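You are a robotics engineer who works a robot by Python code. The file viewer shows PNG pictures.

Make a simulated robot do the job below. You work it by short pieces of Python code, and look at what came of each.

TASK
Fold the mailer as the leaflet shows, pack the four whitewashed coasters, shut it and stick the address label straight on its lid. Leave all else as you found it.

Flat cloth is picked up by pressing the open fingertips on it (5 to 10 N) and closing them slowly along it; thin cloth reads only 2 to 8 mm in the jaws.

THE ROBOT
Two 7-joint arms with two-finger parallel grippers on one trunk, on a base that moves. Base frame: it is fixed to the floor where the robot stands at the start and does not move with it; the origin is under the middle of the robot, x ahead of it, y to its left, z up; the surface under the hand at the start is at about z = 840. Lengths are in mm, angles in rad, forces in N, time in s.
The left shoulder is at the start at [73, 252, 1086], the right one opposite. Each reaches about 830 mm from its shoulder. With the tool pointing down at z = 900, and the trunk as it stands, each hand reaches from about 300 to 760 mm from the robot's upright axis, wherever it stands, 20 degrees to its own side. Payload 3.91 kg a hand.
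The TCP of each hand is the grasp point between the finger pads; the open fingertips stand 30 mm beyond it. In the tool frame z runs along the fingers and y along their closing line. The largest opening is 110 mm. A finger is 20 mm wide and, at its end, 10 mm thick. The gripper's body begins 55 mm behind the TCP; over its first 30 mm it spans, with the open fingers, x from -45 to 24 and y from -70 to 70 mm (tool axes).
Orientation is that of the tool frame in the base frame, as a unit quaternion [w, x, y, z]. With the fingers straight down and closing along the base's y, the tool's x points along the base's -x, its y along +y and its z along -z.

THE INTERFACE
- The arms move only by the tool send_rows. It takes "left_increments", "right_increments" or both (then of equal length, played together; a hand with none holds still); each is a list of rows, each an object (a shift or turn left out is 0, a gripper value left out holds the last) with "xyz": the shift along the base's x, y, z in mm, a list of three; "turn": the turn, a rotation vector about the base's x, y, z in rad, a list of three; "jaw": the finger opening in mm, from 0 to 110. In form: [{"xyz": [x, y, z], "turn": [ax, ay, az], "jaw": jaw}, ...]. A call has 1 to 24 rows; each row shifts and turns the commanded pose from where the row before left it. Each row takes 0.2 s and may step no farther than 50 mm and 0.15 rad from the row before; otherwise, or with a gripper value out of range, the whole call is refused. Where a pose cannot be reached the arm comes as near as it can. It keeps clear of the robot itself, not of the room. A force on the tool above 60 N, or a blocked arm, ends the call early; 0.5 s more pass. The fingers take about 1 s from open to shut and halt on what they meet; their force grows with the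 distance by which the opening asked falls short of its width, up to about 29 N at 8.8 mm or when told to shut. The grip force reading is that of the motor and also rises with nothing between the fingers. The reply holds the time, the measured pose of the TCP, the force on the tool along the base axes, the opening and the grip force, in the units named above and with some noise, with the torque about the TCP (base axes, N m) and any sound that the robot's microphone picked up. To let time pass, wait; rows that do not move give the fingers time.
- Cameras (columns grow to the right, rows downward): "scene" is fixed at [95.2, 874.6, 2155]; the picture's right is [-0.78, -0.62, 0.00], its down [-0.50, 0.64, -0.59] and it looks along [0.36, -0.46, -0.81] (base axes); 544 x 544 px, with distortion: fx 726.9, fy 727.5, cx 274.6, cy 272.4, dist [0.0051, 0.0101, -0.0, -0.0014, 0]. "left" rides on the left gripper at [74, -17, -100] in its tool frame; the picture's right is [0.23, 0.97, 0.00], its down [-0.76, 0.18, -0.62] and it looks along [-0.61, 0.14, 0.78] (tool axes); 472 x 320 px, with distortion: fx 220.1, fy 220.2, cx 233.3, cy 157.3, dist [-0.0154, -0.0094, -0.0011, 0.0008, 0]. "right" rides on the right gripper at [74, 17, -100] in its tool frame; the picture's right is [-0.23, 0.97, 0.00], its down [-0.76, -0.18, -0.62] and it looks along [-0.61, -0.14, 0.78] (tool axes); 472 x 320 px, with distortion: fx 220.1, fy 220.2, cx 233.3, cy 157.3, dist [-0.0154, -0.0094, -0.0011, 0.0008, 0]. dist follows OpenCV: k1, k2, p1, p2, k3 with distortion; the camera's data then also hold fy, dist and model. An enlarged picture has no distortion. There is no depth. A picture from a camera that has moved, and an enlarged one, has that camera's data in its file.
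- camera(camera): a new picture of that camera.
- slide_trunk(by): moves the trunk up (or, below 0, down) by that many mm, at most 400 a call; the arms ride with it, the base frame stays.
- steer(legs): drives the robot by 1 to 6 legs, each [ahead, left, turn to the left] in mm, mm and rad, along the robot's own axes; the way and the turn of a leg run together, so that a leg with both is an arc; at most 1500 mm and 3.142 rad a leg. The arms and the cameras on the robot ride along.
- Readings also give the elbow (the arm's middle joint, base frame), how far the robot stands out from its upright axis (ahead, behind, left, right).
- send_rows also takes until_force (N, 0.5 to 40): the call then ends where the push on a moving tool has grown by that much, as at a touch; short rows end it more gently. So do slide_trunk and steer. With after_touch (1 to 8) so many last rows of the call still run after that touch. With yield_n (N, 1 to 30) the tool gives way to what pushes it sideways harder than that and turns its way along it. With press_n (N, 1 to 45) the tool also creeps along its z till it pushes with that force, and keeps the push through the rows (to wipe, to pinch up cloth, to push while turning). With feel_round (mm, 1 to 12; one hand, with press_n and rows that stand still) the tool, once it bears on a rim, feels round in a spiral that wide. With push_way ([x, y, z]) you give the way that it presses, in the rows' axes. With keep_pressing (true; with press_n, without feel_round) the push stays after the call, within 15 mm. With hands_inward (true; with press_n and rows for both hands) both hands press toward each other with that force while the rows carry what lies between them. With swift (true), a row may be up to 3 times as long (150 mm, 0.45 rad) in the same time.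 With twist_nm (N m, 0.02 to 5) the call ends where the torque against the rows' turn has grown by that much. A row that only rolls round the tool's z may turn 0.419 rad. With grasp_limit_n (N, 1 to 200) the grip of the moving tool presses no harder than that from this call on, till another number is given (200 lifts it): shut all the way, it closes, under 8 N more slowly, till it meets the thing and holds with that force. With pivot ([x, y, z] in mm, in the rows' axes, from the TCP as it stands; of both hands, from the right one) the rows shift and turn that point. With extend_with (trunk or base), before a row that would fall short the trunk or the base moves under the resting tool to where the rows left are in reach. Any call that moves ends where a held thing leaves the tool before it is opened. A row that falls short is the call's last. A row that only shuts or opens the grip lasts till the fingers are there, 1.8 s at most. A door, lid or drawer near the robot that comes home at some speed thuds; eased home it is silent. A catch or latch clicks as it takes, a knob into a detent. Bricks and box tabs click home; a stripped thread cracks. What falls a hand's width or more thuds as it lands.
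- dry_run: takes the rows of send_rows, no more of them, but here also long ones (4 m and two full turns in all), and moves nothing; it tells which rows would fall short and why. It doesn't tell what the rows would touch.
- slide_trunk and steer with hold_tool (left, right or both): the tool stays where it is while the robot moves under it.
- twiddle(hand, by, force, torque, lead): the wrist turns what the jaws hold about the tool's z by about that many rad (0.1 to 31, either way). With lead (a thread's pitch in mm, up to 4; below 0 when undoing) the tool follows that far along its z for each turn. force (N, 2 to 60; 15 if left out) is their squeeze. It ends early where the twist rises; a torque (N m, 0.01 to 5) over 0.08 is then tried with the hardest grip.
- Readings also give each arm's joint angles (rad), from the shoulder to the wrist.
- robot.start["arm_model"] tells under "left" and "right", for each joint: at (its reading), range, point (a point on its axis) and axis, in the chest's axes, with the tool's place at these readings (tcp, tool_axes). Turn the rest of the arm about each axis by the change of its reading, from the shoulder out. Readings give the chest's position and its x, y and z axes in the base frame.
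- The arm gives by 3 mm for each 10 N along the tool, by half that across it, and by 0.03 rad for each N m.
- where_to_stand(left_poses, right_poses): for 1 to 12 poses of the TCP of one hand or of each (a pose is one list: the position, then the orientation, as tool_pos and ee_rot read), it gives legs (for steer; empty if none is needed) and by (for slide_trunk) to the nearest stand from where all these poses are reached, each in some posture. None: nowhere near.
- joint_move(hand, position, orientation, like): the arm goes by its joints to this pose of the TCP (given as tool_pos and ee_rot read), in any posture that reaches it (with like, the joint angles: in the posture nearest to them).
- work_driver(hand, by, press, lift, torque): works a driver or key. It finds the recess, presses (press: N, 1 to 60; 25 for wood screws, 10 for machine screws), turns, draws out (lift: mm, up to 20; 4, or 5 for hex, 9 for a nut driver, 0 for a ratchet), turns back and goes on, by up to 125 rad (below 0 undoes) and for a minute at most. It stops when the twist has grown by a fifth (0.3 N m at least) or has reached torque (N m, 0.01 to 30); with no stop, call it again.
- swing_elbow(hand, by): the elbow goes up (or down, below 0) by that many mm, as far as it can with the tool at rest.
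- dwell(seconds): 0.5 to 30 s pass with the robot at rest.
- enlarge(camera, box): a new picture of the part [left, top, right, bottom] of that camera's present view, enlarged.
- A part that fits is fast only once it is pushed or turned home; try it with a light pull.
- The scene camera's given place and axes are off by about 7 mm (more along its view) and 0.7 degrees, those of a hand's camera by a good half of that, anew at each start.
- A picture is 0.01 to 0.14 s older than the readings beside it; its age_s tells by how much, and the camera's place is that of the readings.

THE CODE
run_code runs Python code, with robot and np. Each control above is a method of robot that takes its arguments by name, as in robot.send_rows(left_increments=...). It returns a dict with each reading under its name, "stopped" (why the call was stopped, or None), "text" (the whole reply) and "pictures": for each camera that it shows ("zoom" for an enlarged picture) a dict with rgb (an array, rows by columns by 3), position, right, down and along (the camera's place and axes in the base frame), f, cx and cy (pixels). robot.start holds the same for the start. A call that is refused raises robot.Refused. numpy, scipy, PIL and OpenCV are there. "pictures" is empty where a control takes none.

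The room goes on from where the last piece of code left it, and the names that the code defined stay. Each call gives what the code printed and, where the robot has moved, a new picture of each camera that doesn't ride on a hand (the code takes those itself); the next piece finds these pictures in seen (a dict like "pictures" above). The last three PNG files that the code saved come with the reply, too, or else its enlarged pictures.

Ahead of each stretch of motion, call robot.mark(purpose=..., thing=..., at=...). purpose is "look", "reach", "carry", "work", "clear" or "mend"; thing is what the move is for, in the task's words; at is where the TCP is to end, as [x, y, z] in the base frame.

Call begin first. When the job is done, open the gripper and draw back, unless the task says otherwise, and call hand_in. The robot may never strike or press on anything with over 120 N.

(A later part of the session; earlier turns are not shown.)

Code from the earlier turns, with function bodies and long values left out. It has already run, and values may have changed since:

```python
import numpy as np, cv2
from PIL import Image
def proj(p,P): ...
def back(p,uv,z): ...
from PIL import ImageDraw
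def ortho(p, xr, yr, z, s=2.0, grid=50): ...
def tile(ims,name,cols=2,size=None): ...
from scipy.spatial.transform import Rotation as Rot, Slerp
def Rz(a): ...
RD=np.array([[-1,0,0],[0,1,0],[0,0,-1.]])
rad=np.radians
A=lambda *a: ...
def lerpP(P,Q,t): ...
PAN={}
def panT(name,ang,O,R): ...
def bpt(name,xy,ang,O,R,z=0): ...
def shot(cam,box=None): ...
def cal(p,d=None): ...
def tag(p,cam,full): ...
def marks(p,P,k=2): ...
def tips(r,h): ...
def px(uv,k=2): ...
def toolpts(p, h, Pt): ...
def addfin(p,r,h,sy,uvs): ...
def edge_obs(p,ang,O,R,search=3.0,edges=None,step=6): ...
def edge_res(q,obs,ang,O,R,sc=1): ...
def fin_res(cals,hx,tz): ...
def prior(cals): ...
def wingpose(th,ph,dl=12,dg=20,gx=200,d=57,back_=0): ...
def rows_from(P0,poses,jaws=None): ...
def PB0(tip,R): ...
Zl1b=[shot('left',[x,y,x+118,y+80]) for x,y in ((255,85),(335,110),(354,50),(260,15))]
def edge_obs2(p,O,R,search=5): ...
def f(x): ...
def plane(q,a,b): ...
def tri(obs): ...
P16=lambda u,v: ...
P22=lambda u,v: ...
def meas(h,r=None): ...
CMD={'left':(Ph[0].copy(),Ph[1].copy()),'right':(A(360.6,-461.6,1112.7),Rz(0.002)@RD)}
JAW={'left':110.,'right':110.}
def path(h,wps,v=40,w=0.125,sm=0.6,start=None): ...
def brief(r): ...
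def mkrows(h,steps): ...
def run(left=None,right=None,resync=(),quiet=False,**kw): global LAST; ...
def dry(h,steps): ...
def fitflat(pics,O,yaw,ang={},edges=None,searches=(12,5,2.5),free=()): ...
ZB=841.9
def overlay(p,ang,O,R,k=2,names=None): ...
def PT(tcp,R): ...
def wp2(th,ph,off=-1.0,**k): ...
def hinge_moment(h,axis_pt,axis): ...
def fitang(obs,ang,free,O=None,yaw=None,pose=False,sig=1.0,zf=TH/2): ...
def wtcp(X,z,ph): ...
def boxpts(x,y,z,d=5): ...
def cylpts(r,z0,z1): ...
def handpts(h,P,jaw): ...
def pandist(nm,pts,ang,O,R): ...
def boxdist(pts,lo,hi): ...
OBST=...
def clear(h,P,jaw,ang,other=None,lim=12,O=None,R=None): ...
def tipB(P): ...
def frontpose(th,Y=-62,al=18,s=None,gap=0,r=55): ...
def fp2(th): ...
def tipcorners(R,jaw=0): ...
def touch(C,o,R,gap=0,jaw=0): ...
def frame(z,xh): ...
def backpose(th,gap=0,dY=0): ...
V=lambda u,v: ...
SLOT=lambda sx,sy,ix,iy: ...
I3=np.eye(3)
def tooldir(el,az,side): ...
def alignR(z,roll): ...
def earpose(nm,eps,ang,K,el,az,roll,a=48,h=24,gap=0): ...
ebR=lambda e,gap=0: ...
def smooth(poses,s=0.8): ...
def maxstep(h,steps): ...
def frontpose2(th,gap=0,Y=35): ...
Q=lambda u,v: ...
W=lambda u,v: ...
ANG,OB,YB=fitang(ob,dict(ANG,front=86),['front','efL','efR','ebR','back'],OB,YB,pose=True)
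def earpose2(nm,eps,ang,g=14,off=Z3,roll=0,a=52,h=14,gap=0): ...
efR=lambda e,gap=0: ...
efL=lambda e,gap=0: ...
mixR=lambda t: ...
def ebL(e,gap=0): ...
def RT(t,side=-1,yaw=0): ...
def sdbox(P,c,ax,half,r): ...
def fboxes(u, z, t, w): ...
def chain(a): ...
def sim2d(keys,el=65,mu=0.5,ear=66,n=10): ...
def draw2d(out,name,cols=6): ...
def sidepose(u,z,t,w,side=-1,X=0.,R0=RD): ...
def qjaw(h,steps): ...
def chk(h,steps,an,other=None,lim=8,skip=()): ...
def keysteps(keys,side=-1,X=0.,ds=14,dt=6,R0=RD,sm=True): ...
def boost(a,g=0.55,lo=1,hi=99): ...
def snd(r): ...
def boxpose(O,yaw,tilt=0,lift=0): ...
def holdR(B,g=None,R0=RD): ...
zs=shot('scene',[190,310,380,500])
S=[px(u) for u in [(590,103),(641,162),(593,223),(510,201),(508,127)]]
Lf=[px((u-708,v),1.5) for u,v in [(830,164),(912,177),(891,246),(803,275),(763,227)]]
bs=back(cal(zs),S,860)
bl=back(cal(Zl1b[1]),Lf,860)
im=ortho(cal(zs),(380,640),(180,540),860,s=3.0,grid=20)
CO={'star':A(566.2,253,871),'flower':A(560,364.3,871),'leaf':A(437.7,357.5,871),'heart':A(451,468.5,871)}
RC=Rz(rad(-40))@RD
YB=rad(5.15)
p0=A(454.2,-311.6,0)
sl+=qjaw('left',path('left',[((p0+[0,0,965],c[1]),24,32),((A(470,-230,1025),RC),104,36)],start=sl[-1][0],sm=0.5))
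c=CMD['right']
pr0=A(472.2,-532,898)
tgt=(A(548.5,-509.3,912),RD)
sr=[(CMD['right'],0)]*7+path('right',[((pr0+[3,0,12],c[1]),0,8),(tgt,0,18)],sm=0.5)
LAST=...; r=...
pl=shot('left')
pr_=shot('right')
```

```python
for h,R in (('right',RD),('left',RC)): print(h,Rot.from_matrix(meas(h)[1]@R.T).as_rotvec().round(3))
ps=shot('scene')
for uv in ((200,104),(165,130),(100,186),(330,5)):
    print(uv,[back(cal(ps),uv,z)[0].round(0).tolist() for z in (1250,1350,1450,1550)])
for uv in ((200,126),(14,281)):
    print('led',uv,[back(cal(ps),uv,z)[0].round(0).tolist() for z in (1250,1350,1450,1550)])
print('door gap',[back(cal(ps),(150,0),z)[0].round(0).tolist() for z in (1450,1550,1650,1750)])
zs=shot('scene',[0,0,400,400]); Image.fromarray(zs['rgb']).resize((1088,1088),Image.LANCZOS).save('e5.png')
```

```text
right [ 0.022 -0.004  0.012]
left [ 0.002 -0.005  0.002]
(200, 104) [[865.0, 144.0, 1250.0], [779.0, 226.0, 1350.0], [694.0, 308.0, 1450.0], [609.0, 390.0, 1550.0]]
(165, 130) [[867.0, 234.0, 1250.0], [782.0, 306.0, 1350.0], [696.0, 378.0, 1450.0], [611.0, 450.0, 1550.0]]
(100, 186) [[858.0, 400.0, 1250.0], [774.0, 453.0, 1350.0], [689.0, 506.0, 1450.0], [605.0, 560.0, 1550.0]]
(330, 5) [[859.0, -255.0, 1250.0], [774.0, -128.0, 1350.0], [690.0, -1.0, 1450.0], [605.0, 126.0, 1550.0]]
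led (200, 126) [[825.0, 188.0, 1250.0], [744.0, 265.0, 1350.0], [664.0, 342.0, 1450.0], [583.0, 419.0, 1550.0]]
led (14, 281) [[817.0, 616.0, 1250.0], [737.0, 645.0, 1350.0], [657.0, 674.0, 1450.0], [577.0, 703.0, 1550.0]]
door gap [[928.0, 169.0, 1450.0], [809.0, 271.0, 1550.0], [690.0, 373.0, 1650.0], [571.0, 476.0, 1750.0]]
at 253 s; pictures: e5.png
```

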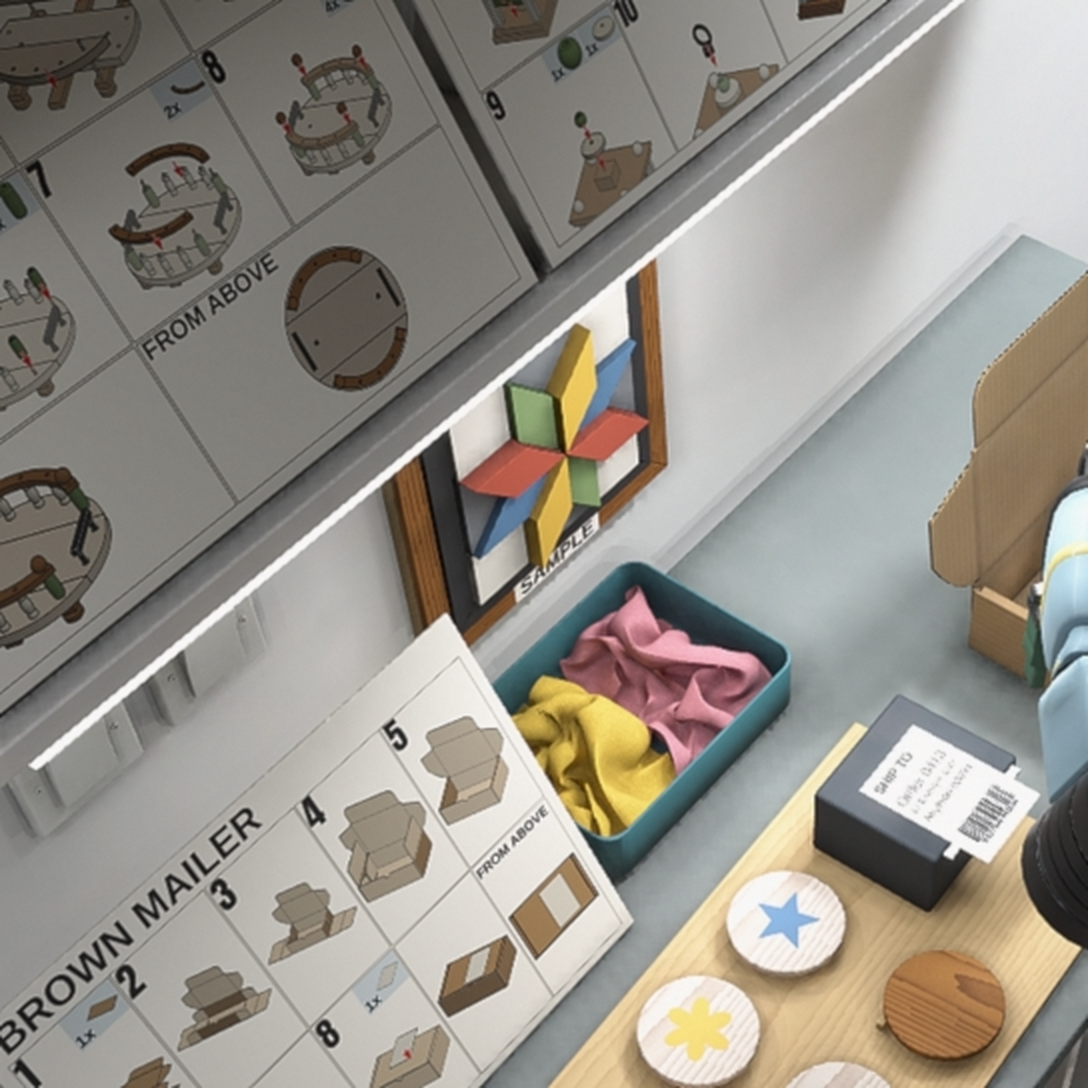

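```python
CMD['right']=meas('right'); CMD['left']=(meas('left')[0],meas('left')[1])
pr0=A(548.5,-285,0); RQ2=Rz(rad(90))@RD
sr=[(lerpP(CMD['right'],(pr0+[0,0,897.8],RD),t),0) for t in (0.25,0.6,0.87,1,1)]+[((pr0+[0,0,898],RD),26),((pr0+[0,0,900],RD),26)]
JAW['right']=26
sr+=path('right',[((pr0+[0,0,965],RD),26,30),((A(575,-345,1075),Rz(rad(55))@RD),26,32)],start=sr[-1][0],sm=0.5)
JAW['right']=0
def over(n,z): return (A(CO[n][0],CO[n][1],z+30),RC)
sl=path('left',[((A(545,200,1025),RC),104,38),(over('star',945),104,25)],sm=0.7)
print(maxstep('left',sl),maxstep('right',sr)); dry('left',sl); dry('right',sr)
OB=A(550,-175.7,ZB); YB=0.; RB=I3.copy()
chk('right',sr[8:],ANG,lim=15); chk('left',sl,ANG,lim=15)
robot.mark(purpose='reach',thing='whitewashed coaster with the star (right hand sets the tray down)',at=list(over('star',864)[0].round(0)))
r=run(left=sl,right=sr); print(snd(r))
pl=shot('left'); pr_=shot('right'); tile([pl['rgb'],overlay(pr_,ANG,OB,RB,k=1)],'e6.png',cols=1,size=2)
```

```text
(np.float64(36.8), np.float64(0.001), 11) (np.float64(25.0), np.float64(0.115), 19)
left 11 rows: every row is in reach
right 19 rows: right hand would fall short: row 18, 19 (row 18: joint 6, 7 at its end (1 is at the shoulder); short by 12.0 mm and 0.087 rad; another posture of the arm reaches the last pose; with extend_with the robot looks for a place from which the rows are in reach)
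r 0 [  -1. -109.   65.] 26 {'f:ebR': 13.6, 'f:efR': 13.3, 'f:sR': 9.1, 'f:tR': 8.5, 'f:iR': 8.4}
t 257.3 stopped None
l pos [564.8 253.4 975.2] dcmd [-1.4  0.4  0.2] drot 0.005 F [-0.5, 0.5, 0.4] M [0.02, 0.04, 0.02] jaw 103.6 grip 0.0
r pos [ 571.3 -335.7 1059.2] dcmd [ -3.7   9.3 -15.8] drot 0.137 F [-0.5, 0.4, 0.7] M [0.01, 0.01, -0.02] jaw 26.1 grip 0.1
right hand out of reach, approached as far as the arm can: row 18 (row 18: joint 7 at its end (1 is at the shoulder); short by 12.0 mm and 0.087 rad)
left joints allow a turn about the tool's z of: [2.618, -3.316]
right joints allow a turn about the tool's z of: [5.934, 0.0]
[]
at 257 s; pictures: scene, e6.png
```

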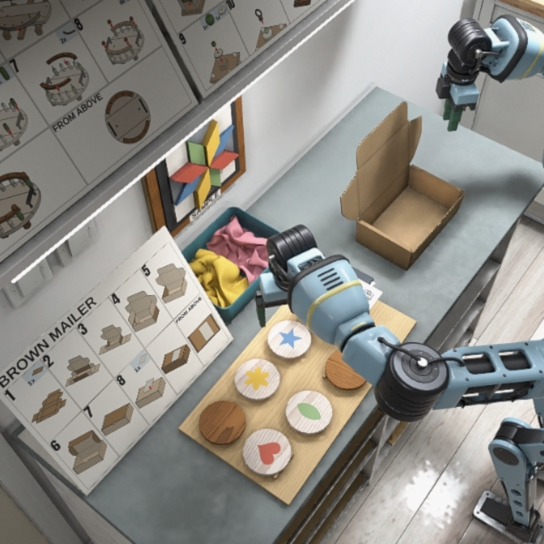

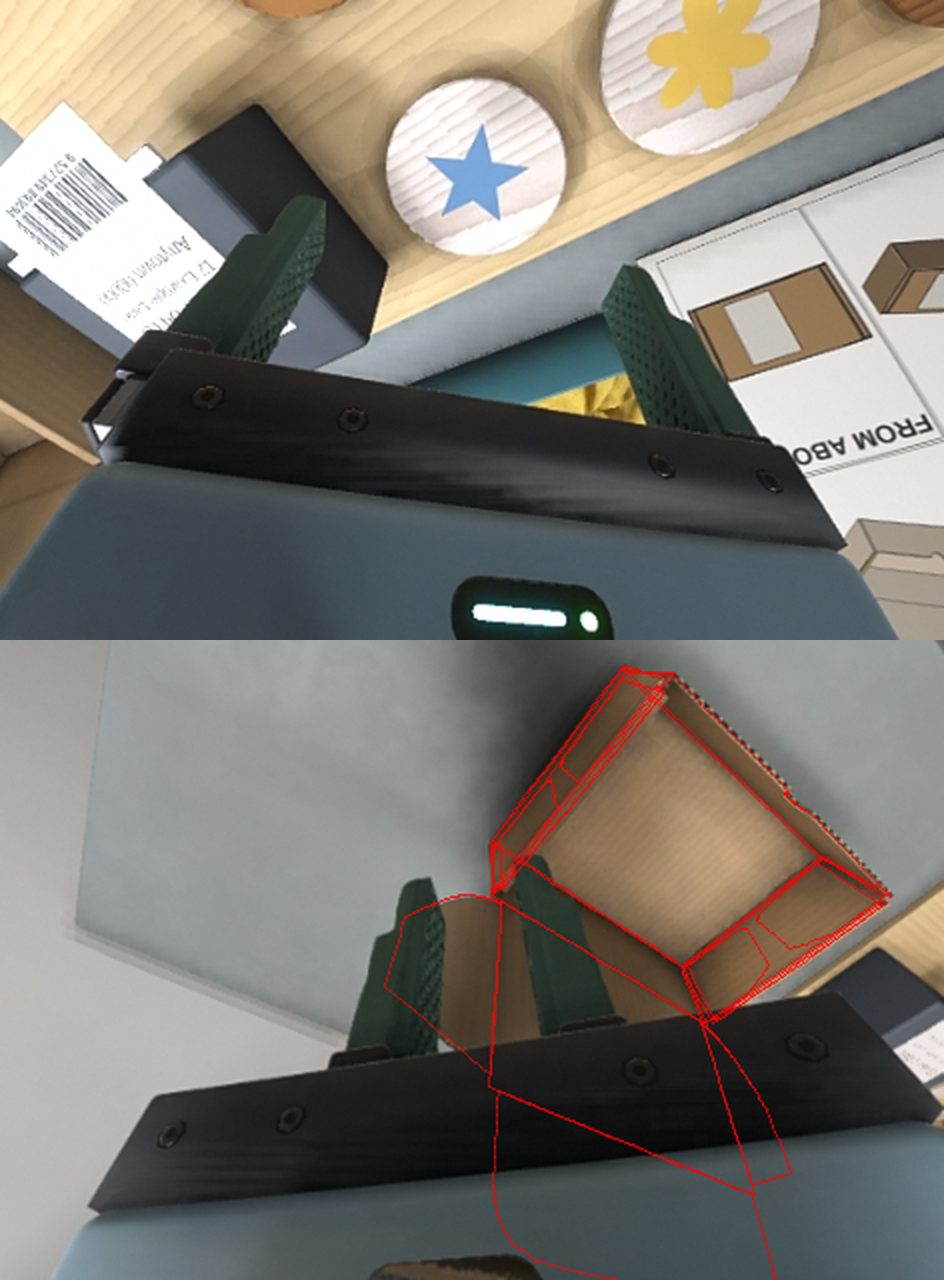

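```python
zl=shot('left',[180,25,300,140]); zs=shot('scene',[255,310,325,380])
def circ(p,c,r,z,im=None,k=1,col=(255,0,0)):
    im=im or Image.fromarray(p['rgb']).resize((int(p['rgb'].shape[1]*k),int(p['rgb'].shape[0]*k)),Image.LANCZOS); d=ImageDraw.Draw(im)
    t=np.linspace(0,2*np.pi,90); uv=(proj(cal(p),np.c_[c[0]+r*np.cos(t),c[1]+r*np.sin(t),np.full(90,z)])+.5)*k
    for u in uv: d.ellipse([u[0]-1,u[1]-1,u[0]+1,u[1]+1],fill=col)
    return im
ims=[]
for p,k in ((zl,2.4),(zs,1.5)):
    im=circ(p,CO['star'],44,871,k=k); ims.append(circ(p,CO['star'],44,863,im,k,(0,0,255)))
tile(ims,'e7.png'); print(zl['rgb'].shape)
Lf=[px(u) for u in [(483,124),(529,168),(499,220),(441,215),(426,157)]]
bl=back(cal(pl),Lf,871); print(bl.mean(0).round(1))
bs=back(cal(Zl1b[1]),[px((u-708,v),1.5) for u,v in [(830,164),(912,177),(891,246),(803,275),(763,227)]],871); print(bs.mean(0).round(1))
```

```text
(319, 472, 3)
[565.8 256.  871. ]
[565.1 252.5 871. ]
at 257 s; pictures: none, as the robot has not moved
```

View /workdir/runs/start0/e7.png

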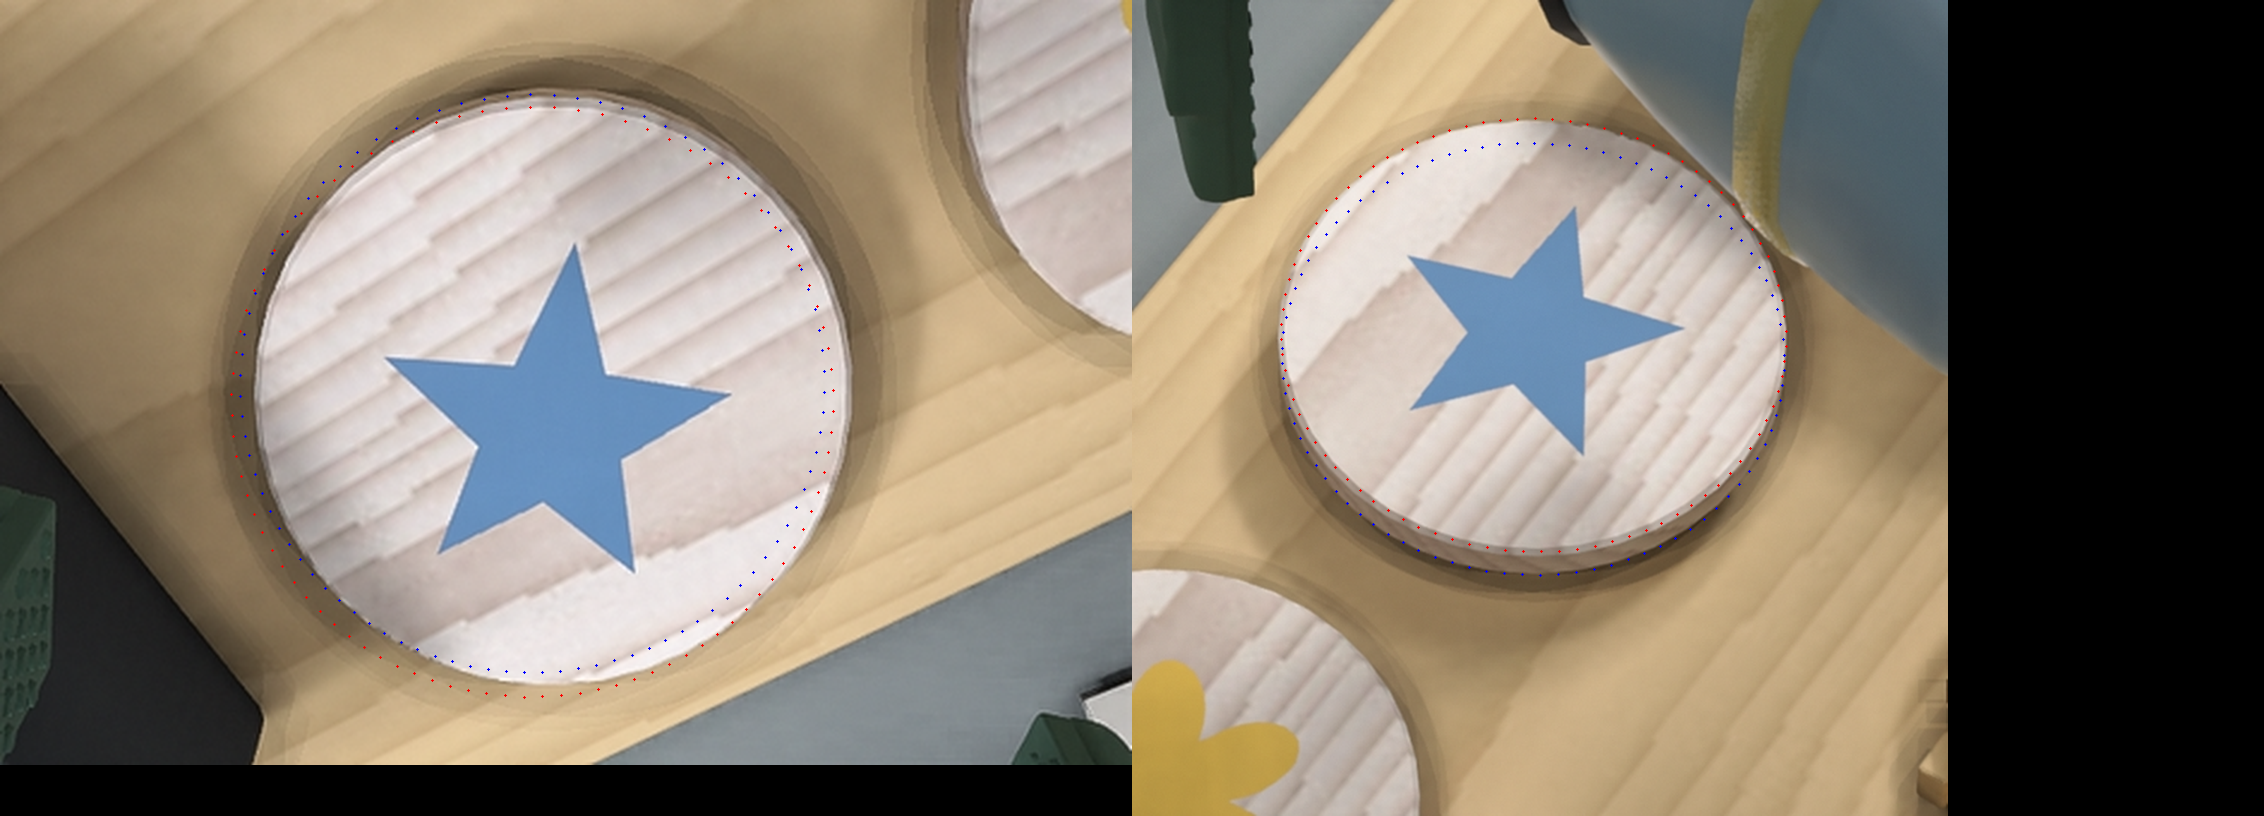

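```python
for n in CO: CO[n]=CO[n]+A(0,2.3,-1)
CMD['left']=(meas('left')[0]+A(.5,0,0),RC)
ZG=862.6
st=path('left',[(over('star',885),104,30),(over('star',ZG),104,12)],sm=0.5)+[(over('star',ZG),81)]*1
st+=[st[-1]]*2
robot.mark(purpose='reach',thing='whitewashed coaster with the star',at=list(over('star',ZG)[0].round(0)))
r=run(left=st); print(snd(r))
zl=shot('left',[90,40,390,250]); zs=shot('scene',[255,300,335,380]); tile([zl['rgb'],zs['rgb']],'e8.png',size=1.5)
```

```text
t 259.7 stopped None
l pos [565.7 256.8 891.3] dcmd [-0.5  1.5 -1.3] drot 0.005 F [-0.2, 0.7, 0.4] M [0.01, 0.01, -0.01] jaw 87.8 grip 22.0
r pos [ 571.5 -336.2 1058.2] dcmd [ 0.2 -0.5 -1. ] drot 0.000 F [0.0, 0.7, -0.2] M [0.03, 0.0, 0.01] jaw 26.1 grip 0.2
left joints allow a turn about the tool's z of: [2.618, -3.316]
[]
at 260 s; pictures: scene, e8.png
```

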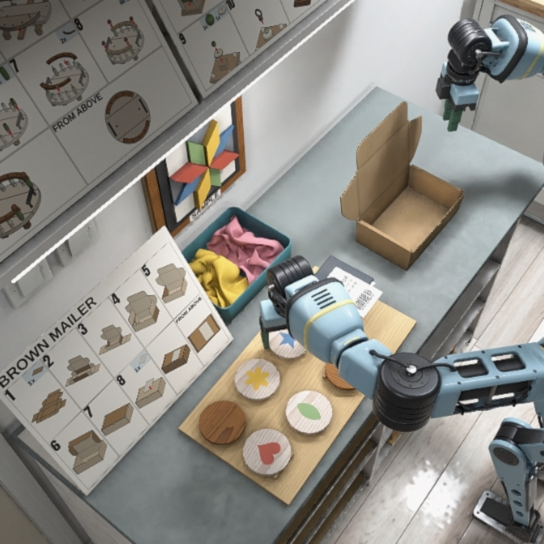

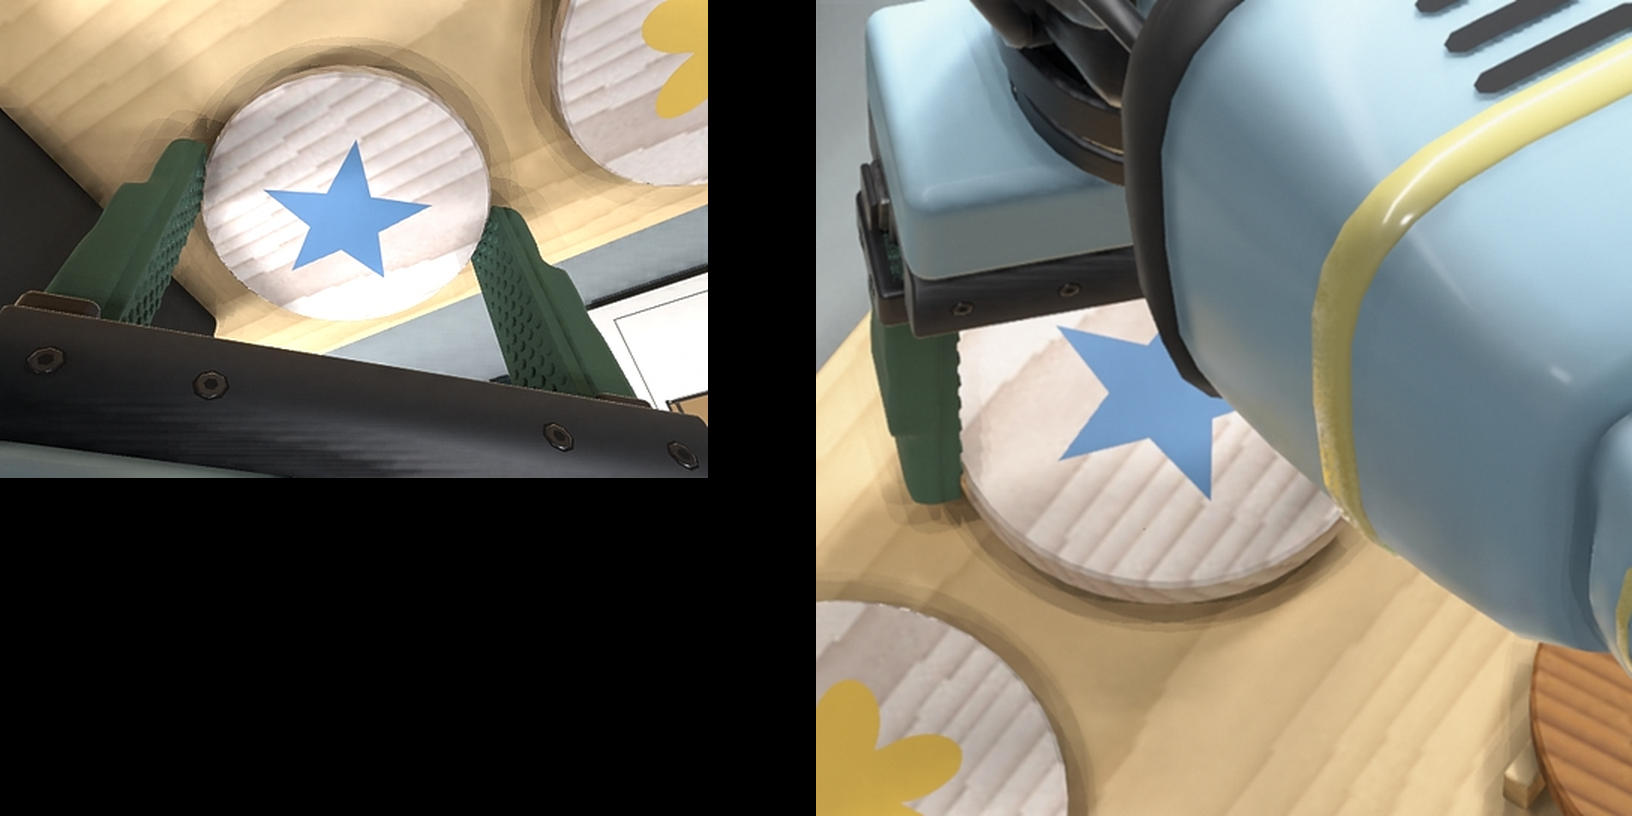

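```python
PL=A(553,-176,0)
def inbox(z): return (PL+A(0,0,z+30),RC)
def carry_steps(n,z):
    c=CO[n]; up=A(c[0],c[1],995)
    w=[((up,RC),None,30),((A(PL[0]-8,PL[1]+40,990),RC),None,46),(inbox(925),None,30),(inbox(z+10),None,24),(inbox(z),None,7)]
    return path('left',w,sm=0.55)
st=carry_steps('star',844.3)
def coaster_clear(st):
    m=[]
    for P,j in st:
        c=P[0]-A(0,0,30); t=np.linspace(0,2*np.pi,36); pts=np.r_[c+np.c_[44*np.cos(t),44*np.sin(t),0*t],c+np.c_[30*np.cos(t),30*np.sin(t),0*t]]
        m.append((boxdist(pts,*OBST['disp']),min(pandist(nm,pts,ANG,OB,RB) for nm in PAN if nm!='base')))
    return np.min(m,0).round(0)
print(maxstep('left',st),coaster_clear(st)); chk('left',[(P,88) for P,j in st],ANG,[(meas('right'),26)],lim=10,skip=('f:base','counter')); dry('left',st)
```

```text
(np.float64(45.1), np.float64(0.0), 20) [31. 20.]
left 20 rows: every row is in reach
at 260 s; pictures: scene
```

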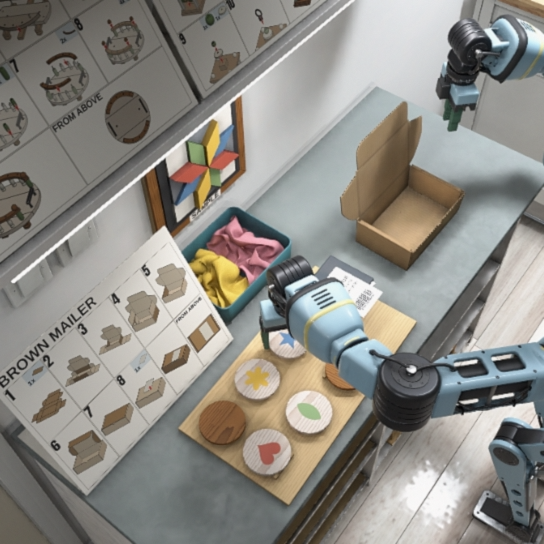

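```python
robot.mark(purpose='carry',thing='whitewashed coaster with the star',at=list(inbox(844)[0].round(0)))
r=run(left=st+[st[-1]]*2); print(snd(r),r.get('left_mean force'))
pl=shot('left'); pr_=shot('right'); zr_=shot('right',[240,0,460,200]); tile([overlay(pl,ANG,OB,RB,k=1.5),zr_['rgb']],'e9.png')
```

```text
t 264.2 stopped None
l pos [ 555.4 -176.7  875.6] dcmd [ 2.4 -0.7  1.3] drot 0.006 F [0.5, -0.6, 4.0] M [0.02, 0.0, -0.02] jaw 87.8 grip 21.7
r pos [ 571.3 -336.2 1058.2] dcmd [ 0.  -0.5 -1. ] drot 0.000 F [0.2, -0.6, 0.0] M [0.03, -0.01, 0.0] jaw 26.1 grip 0.1
left joints allow a turn about the tool's z of: [3.316, -2.618]
[] [0.33, 0.35, 3.65]
at 264 s; pictures: scene, e9.png
```

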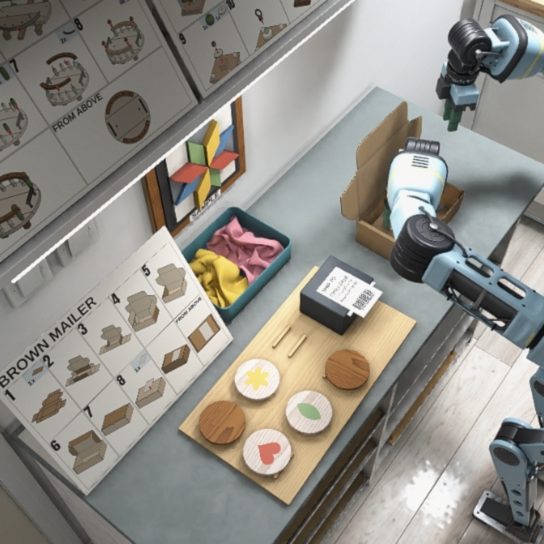

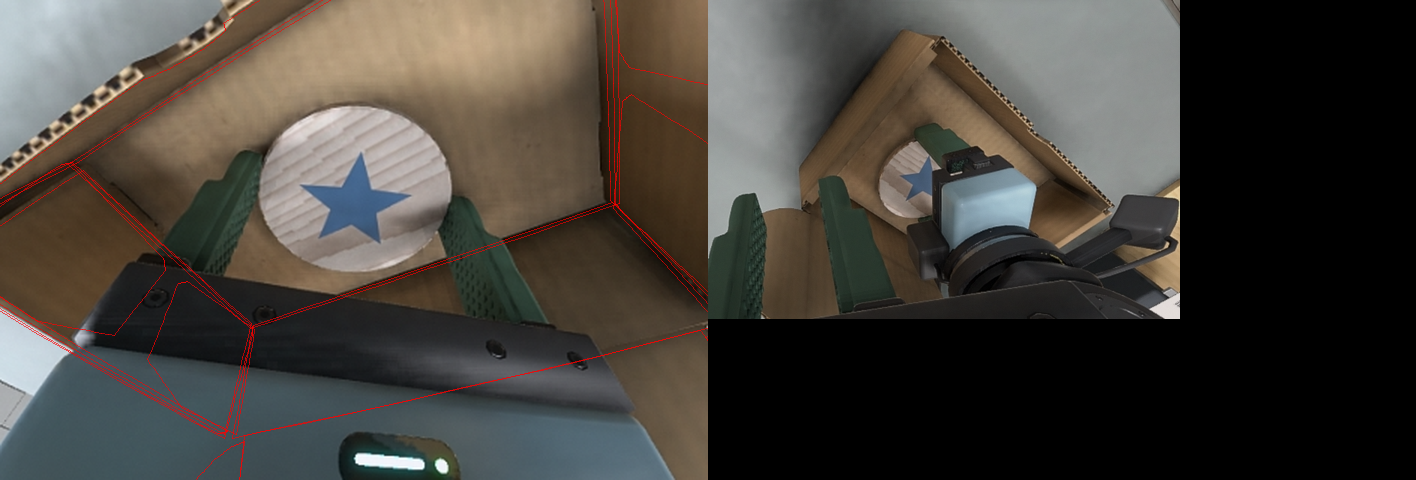

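```python
def fetch_steps(n,z0):
    c=CO[n]; s=[(inbox(z0+1),100),(inbox(z0+3),100)]
    j0=JAW['left']; JAW['left']=100
    w=[(inbox(925),100,30),((A(PL[0]-8,PL[1]+40,992),RC),104,30),((A(c[0],c[1]-25,988),RC),104,46),(over(n,900),104,32),(over(n,875),104,22),(over(n,ZG),104,9)]
    s+=qjaw('left',path('left',w,sm=0.55,start=s[-1][0])); JAW['left']=j0
    return s+[(over(n,ZG),81)]*2
def fetch(n,z0,thing):
    st=fetch_steps(n,z0); chk('left',st,ANG,[(meas('right'),26)],lim=8,skip=('f:base','counter'))
    k=int(np.ceil(len(st)/24)); ss=st[k-1::k]; t=robot.dry_run(left_increments=mkrows('left',ss))['text']; print(maxstep('left',st),t)
    if 'every row' not in t: return None
    robot.mark(purpose='clear',thing='coaster laid in the mailer',at=list(inbox(925)[0].round(0)))
    r=run(left=st[:6],quiet=True) if False else None
    robot.mark(purpose='reach',thing=thing,at=list(over(n,ZG)[0].round(0)))
    n1=len(st)-24
    if n1>0: run(left=st[:max(n1,2)],quiet=True); st=st[max(n1,2):]
    r=run(left=st); print(snd(r)); return r
ZG=862.0
print(len(fetch_steps('flower',844.3)))
r=fetch('flower',844.3,'whitewashed coaster with the flower')
zl=shot('left',[90,40,390,250]); zr_=shot('right',[280,30,400,150]); tile([zl['rgb'],zr_['rgb']],'e10.png',size=1.5)
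```

```text
25
(np.float64(45.9), np.float64(0.0), 25) every row is in reach
t 270.4 stopped None
l pos [560.9 368.  890. ] dcmd [ 0.9  1.4 -2. ] drot 0.006 F [-0.5, -0.3, 0.1] M [-0.04, -0.03, 0.01] jaw 88.1 grip 23.2
r pos [ 571.5 -336.2 1058.2] dcmd [ 0.2 -0.5 -1. ] drot 0.000 F [0.3, -0.1, -0.4] M [0.0, 0.0, -0.01] jaw 26.1 grip 0.1
left joints allow a turn about the tool's z of: [2.269, -3.665]
[]
at 270 s; pictures: scene, e10.png
```

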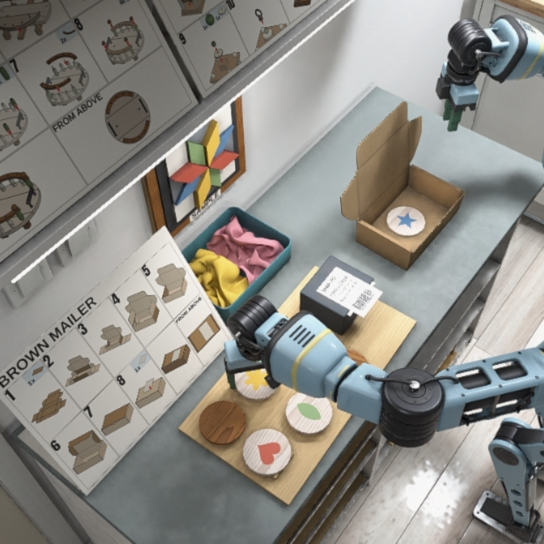

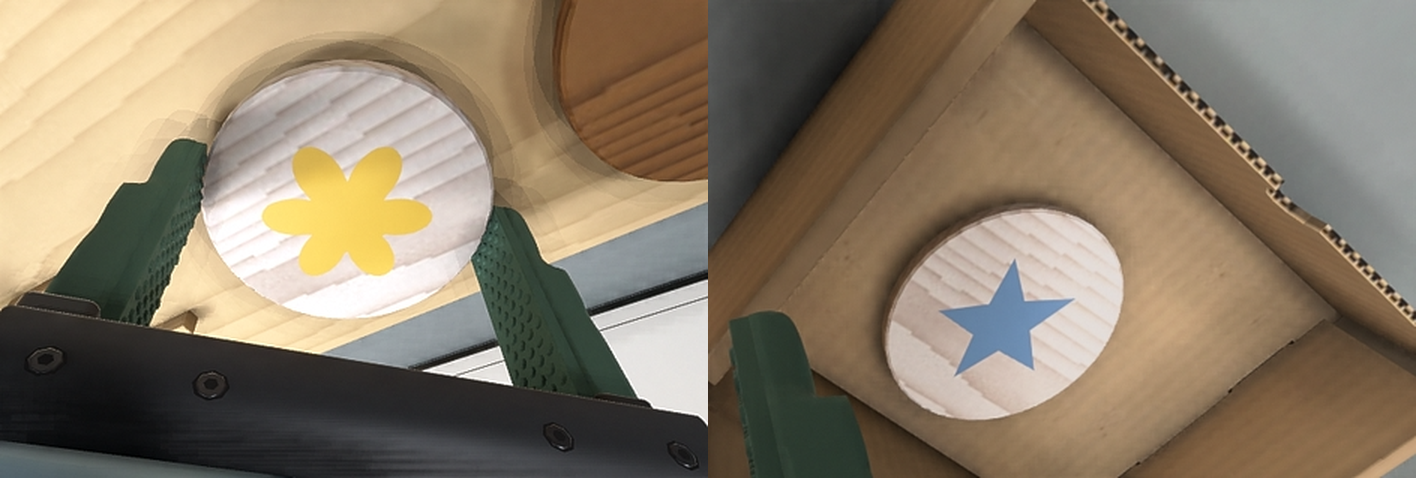

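```python
def place(n,z,thing):
    st=carry_steps(n,z); print(maxstep('left',st),coaster_clear(st))
    robot.mark(purpose='carry',thing=thing,at=list(inbox(z)[0].round(0)))
    r=run(left=st+[st[-1]]*2); print(snd(r),r.get('left_mean force')); return r
r=place('flower',852,'whitewashed coaster with the flower')
zl=shot('left',[90,40,390,250]); zr_=shot('right',[280,30,400,150]); tile([zl['rgb'],zr_['rgb']],'e11.png',size=1.5)
```

```text
(np.float64(45.5), np.float64(0.0), 22) [34. 21.]
t 275.3 stopped None
l pos [ 552.5 -176.   882.8] dcmd [-0.5  0.   0.8] drot 0.005 F [0.1, 0.9, 5.3] M [0.0, 0.08, 0.0] jaw 88.1 grip 24.1
r pos [ 571.3 -336.1 1058.2] dcmd [ 0.  -0.4 -1. ] drot 0.000 F [1.0, 0.9, 0.2] M [0.01, 0.0, 0.01] jaw 26.1 grip 0.1
left joints allow a turn about the tool's z of: [3.316, -2.618]
[] [-0.17, 0.07, 4.45]
at 275 s; pictures: scene, e11.png
```

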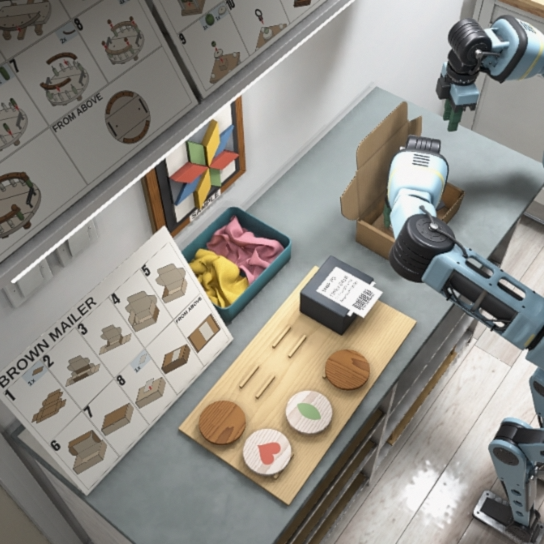

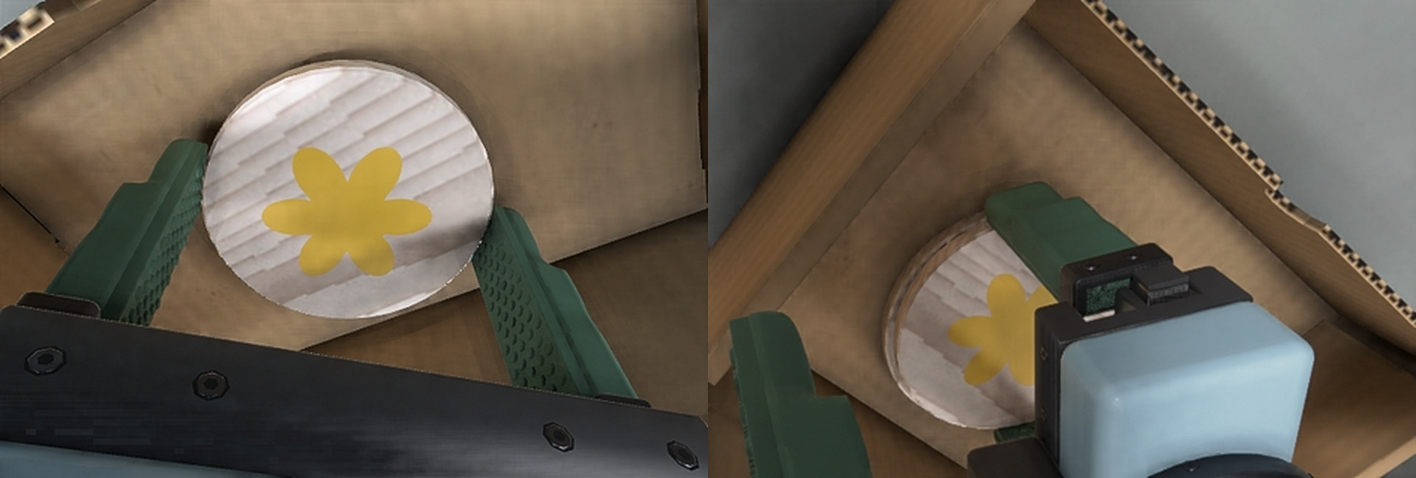

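```python
ZG=862.6
r=fetch('leaf',852,'whitewashed coaster with the leaf')
zl=shot('left',[90,40,390,250]); zr_=shot('right',[280,30,400,150]); tile([zl['rgb'],zr_['rgb']],'e12.png',size=1.5)
```

```text
(np.float64(45.6), np.float64(0.0), 25) every row is in reach
t 281.5 stopped None
l pos [438.3 359.3 891. ] dcmd [ 0.6 -0.5 -1.6] drot 0.004 F [-0.3, -0.8, 0.4] M [0.01, -0.01, -0.04] jaw 87.9 grip 23.0
r pos [ 571.5 -336.2 1058.1] dcmd [ 0.2 -0.5 -1.1] drot 0.000 F [0.8, -0.3, 0.2] M [-0.01, 0.04, -0.01] jaw 26.1 grip 0.0
left joints allow a turn about the tool's z of: [2.443, -3.316]
[]
at 282 s; pictures: scene, e12.png
```

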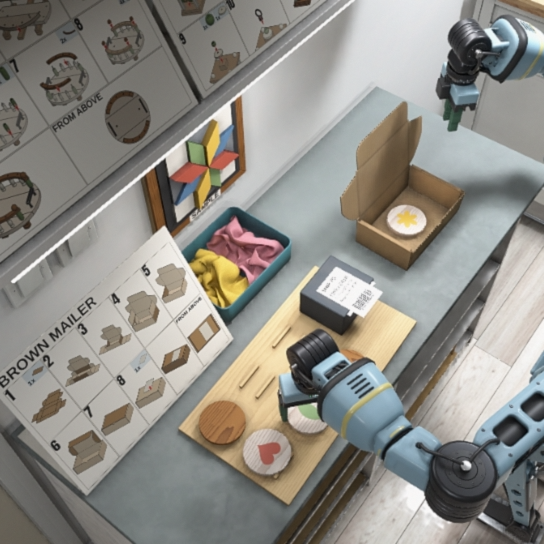

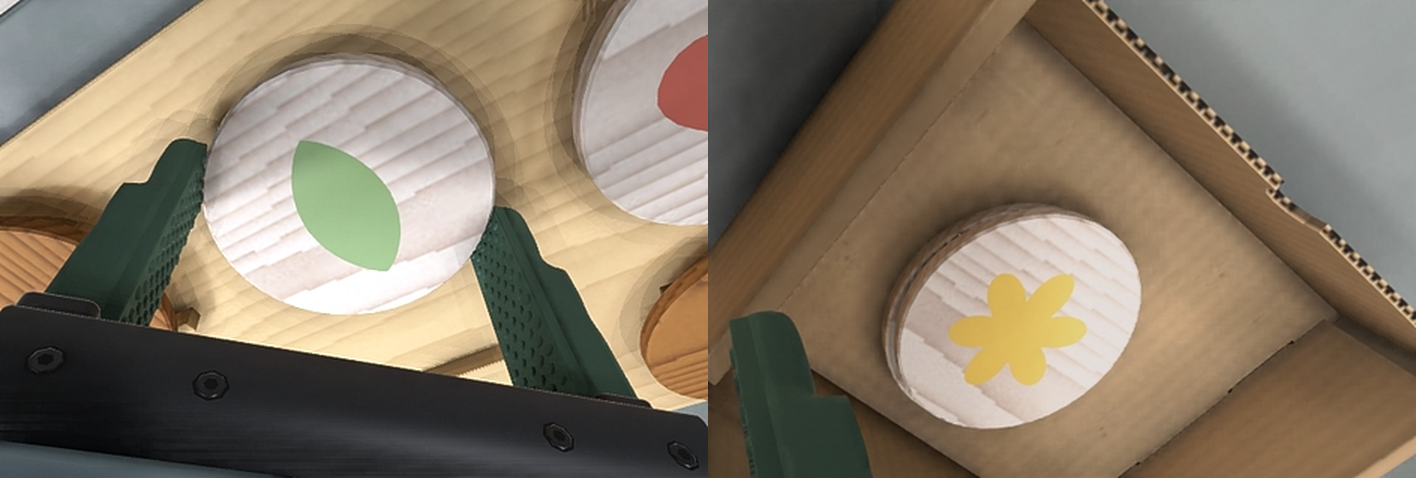

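```python
PL=A(554.5,-177,0)
r=place('leaf',861.7,'whitewashed coaster with the leaf')
zr_=shot('right',[280,30,400,150]); zl=shot('left',[90,40,390,250]); ims=[zl['rgb'],zr_['rgb']]
if not r['stopped'] and r['left_mean force'][2]>0.8 and r['left_gripper_width']>85:
    CO['heart']=CO['heart']+A(-1.5,1,0)
    r=fetch('heart',861.7,'whitewashed coaster with the heart')
    zl=shot('left',[90,40,390,250]); zr_=shot('right',[280,30,400,150]); ims+=[zl['rgb'],zr_['rgb']]
tile(ims,'e13.png',size=1.3)
```

```text
(np.float64(45.0), np.float64(0.0), 22) [35. 20.]
t 286.4 stopped None
l pos [ 555.6 -176.   891.1] dcmd [ 1.1  1.  -0.6] drot 0.002 F [0.8, 0.4, 1.1] M [0.03, -0.02, -0.04] jaw 87.9 grip 23.0
r pos [ 571.5 -336.2 1058.1] dcmd [ 0.2 -0.5 -1.1] drot 0.000 F [-0.3, 1.1, -0.1] M [0.03, 0.01, 0.02] jaw 26.1 grip 0.0
left joints allow a turn about the tool's z of: [3.316, -2.618]
[] [0.14, 0.37, 1.52]
(np.float64(45.7), np.float64(0.0), 27) every row is in reach
t 292.8 stopped None
l pos [449.  473.8 893.2] dcmd [-0.5  2.   0.6] drot 0.002 F [-0.2, 0.2, -0.2] M [0.01, 0.0, -0.02] jaw 87.9 grip 23.3
r pos [ 571.5 -336.2 1058.2] dcmd [ 0.2 -0.5 -1. ] drot 0.000 F [0.9, -0.7, -0.3] M [0.01, 0.05, -0.02] jaw 26.1 grip 0.0
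left joints allow a turn about the tool's z of: [2.094, -3.84]
[]
at 293 s; pictures: scene, e13.png
```

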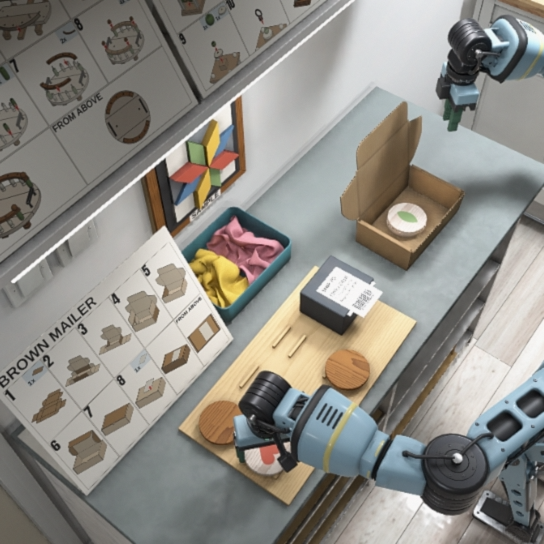

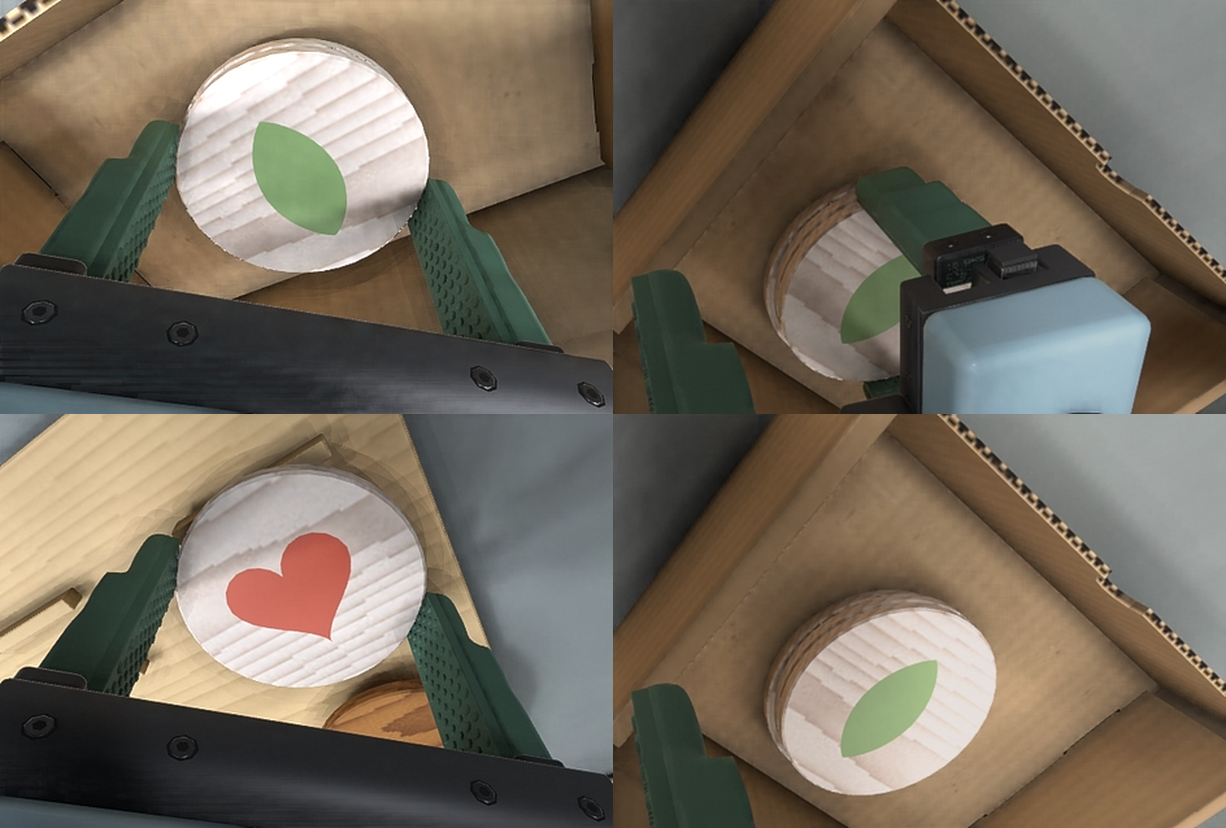

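```python
r=place('heart',870.8,'whitewashed coaster with the heart')
zr_=shot('right',[280,30,400,150]); zl=shot('left',[90,40,390,250]); tile([zl['rgb'],zr_['rgb']],'e14.png',size=1.3)
print(LAST['left_joint angles'],LAST['right_joint angles'],LAST['chest position'],LAST['chest axes'])
```

```text
(np.float64(44.9), np.float64(0.0), 24) [34. 21.]
t 298.6 stopped None
l pos [ 555.4 -174.6  899.8] dcmd [ 0.9  2.4 -1. ] drot 0.002 F [-1.2, 0.5, 2.4] M [0.02, 0.06, -0.03] jaw 87.9 grip 23.2
r pos [ 571.3 -336.1 1058.2] dcmd [ 0.  -0.4 -1. ] drot 0.000 F [0.0, -0.3, 0.2] M [-0.01, 0.0, -0.01] jaw 26.1 grip 0.1
left joints allow a turn about the tool's z of: [3.316, -2.618]
[] [-0.61, 0.21, 3.11]
[2.22, 0.124, -1.742, 1.299, 1.721, -1.452, 0.45] [2.22, 0.471, -1.253, 1.393, -1.532, 1.953, -3.011] [54.8, -174.6, 1097.9] [[0.8609, 0.0069, -0.5087], [-0.008, 1.0, 0.0], [0.5087, 0.0041, 0.861]]
at 299 s; pictures: scene, e14.png
```

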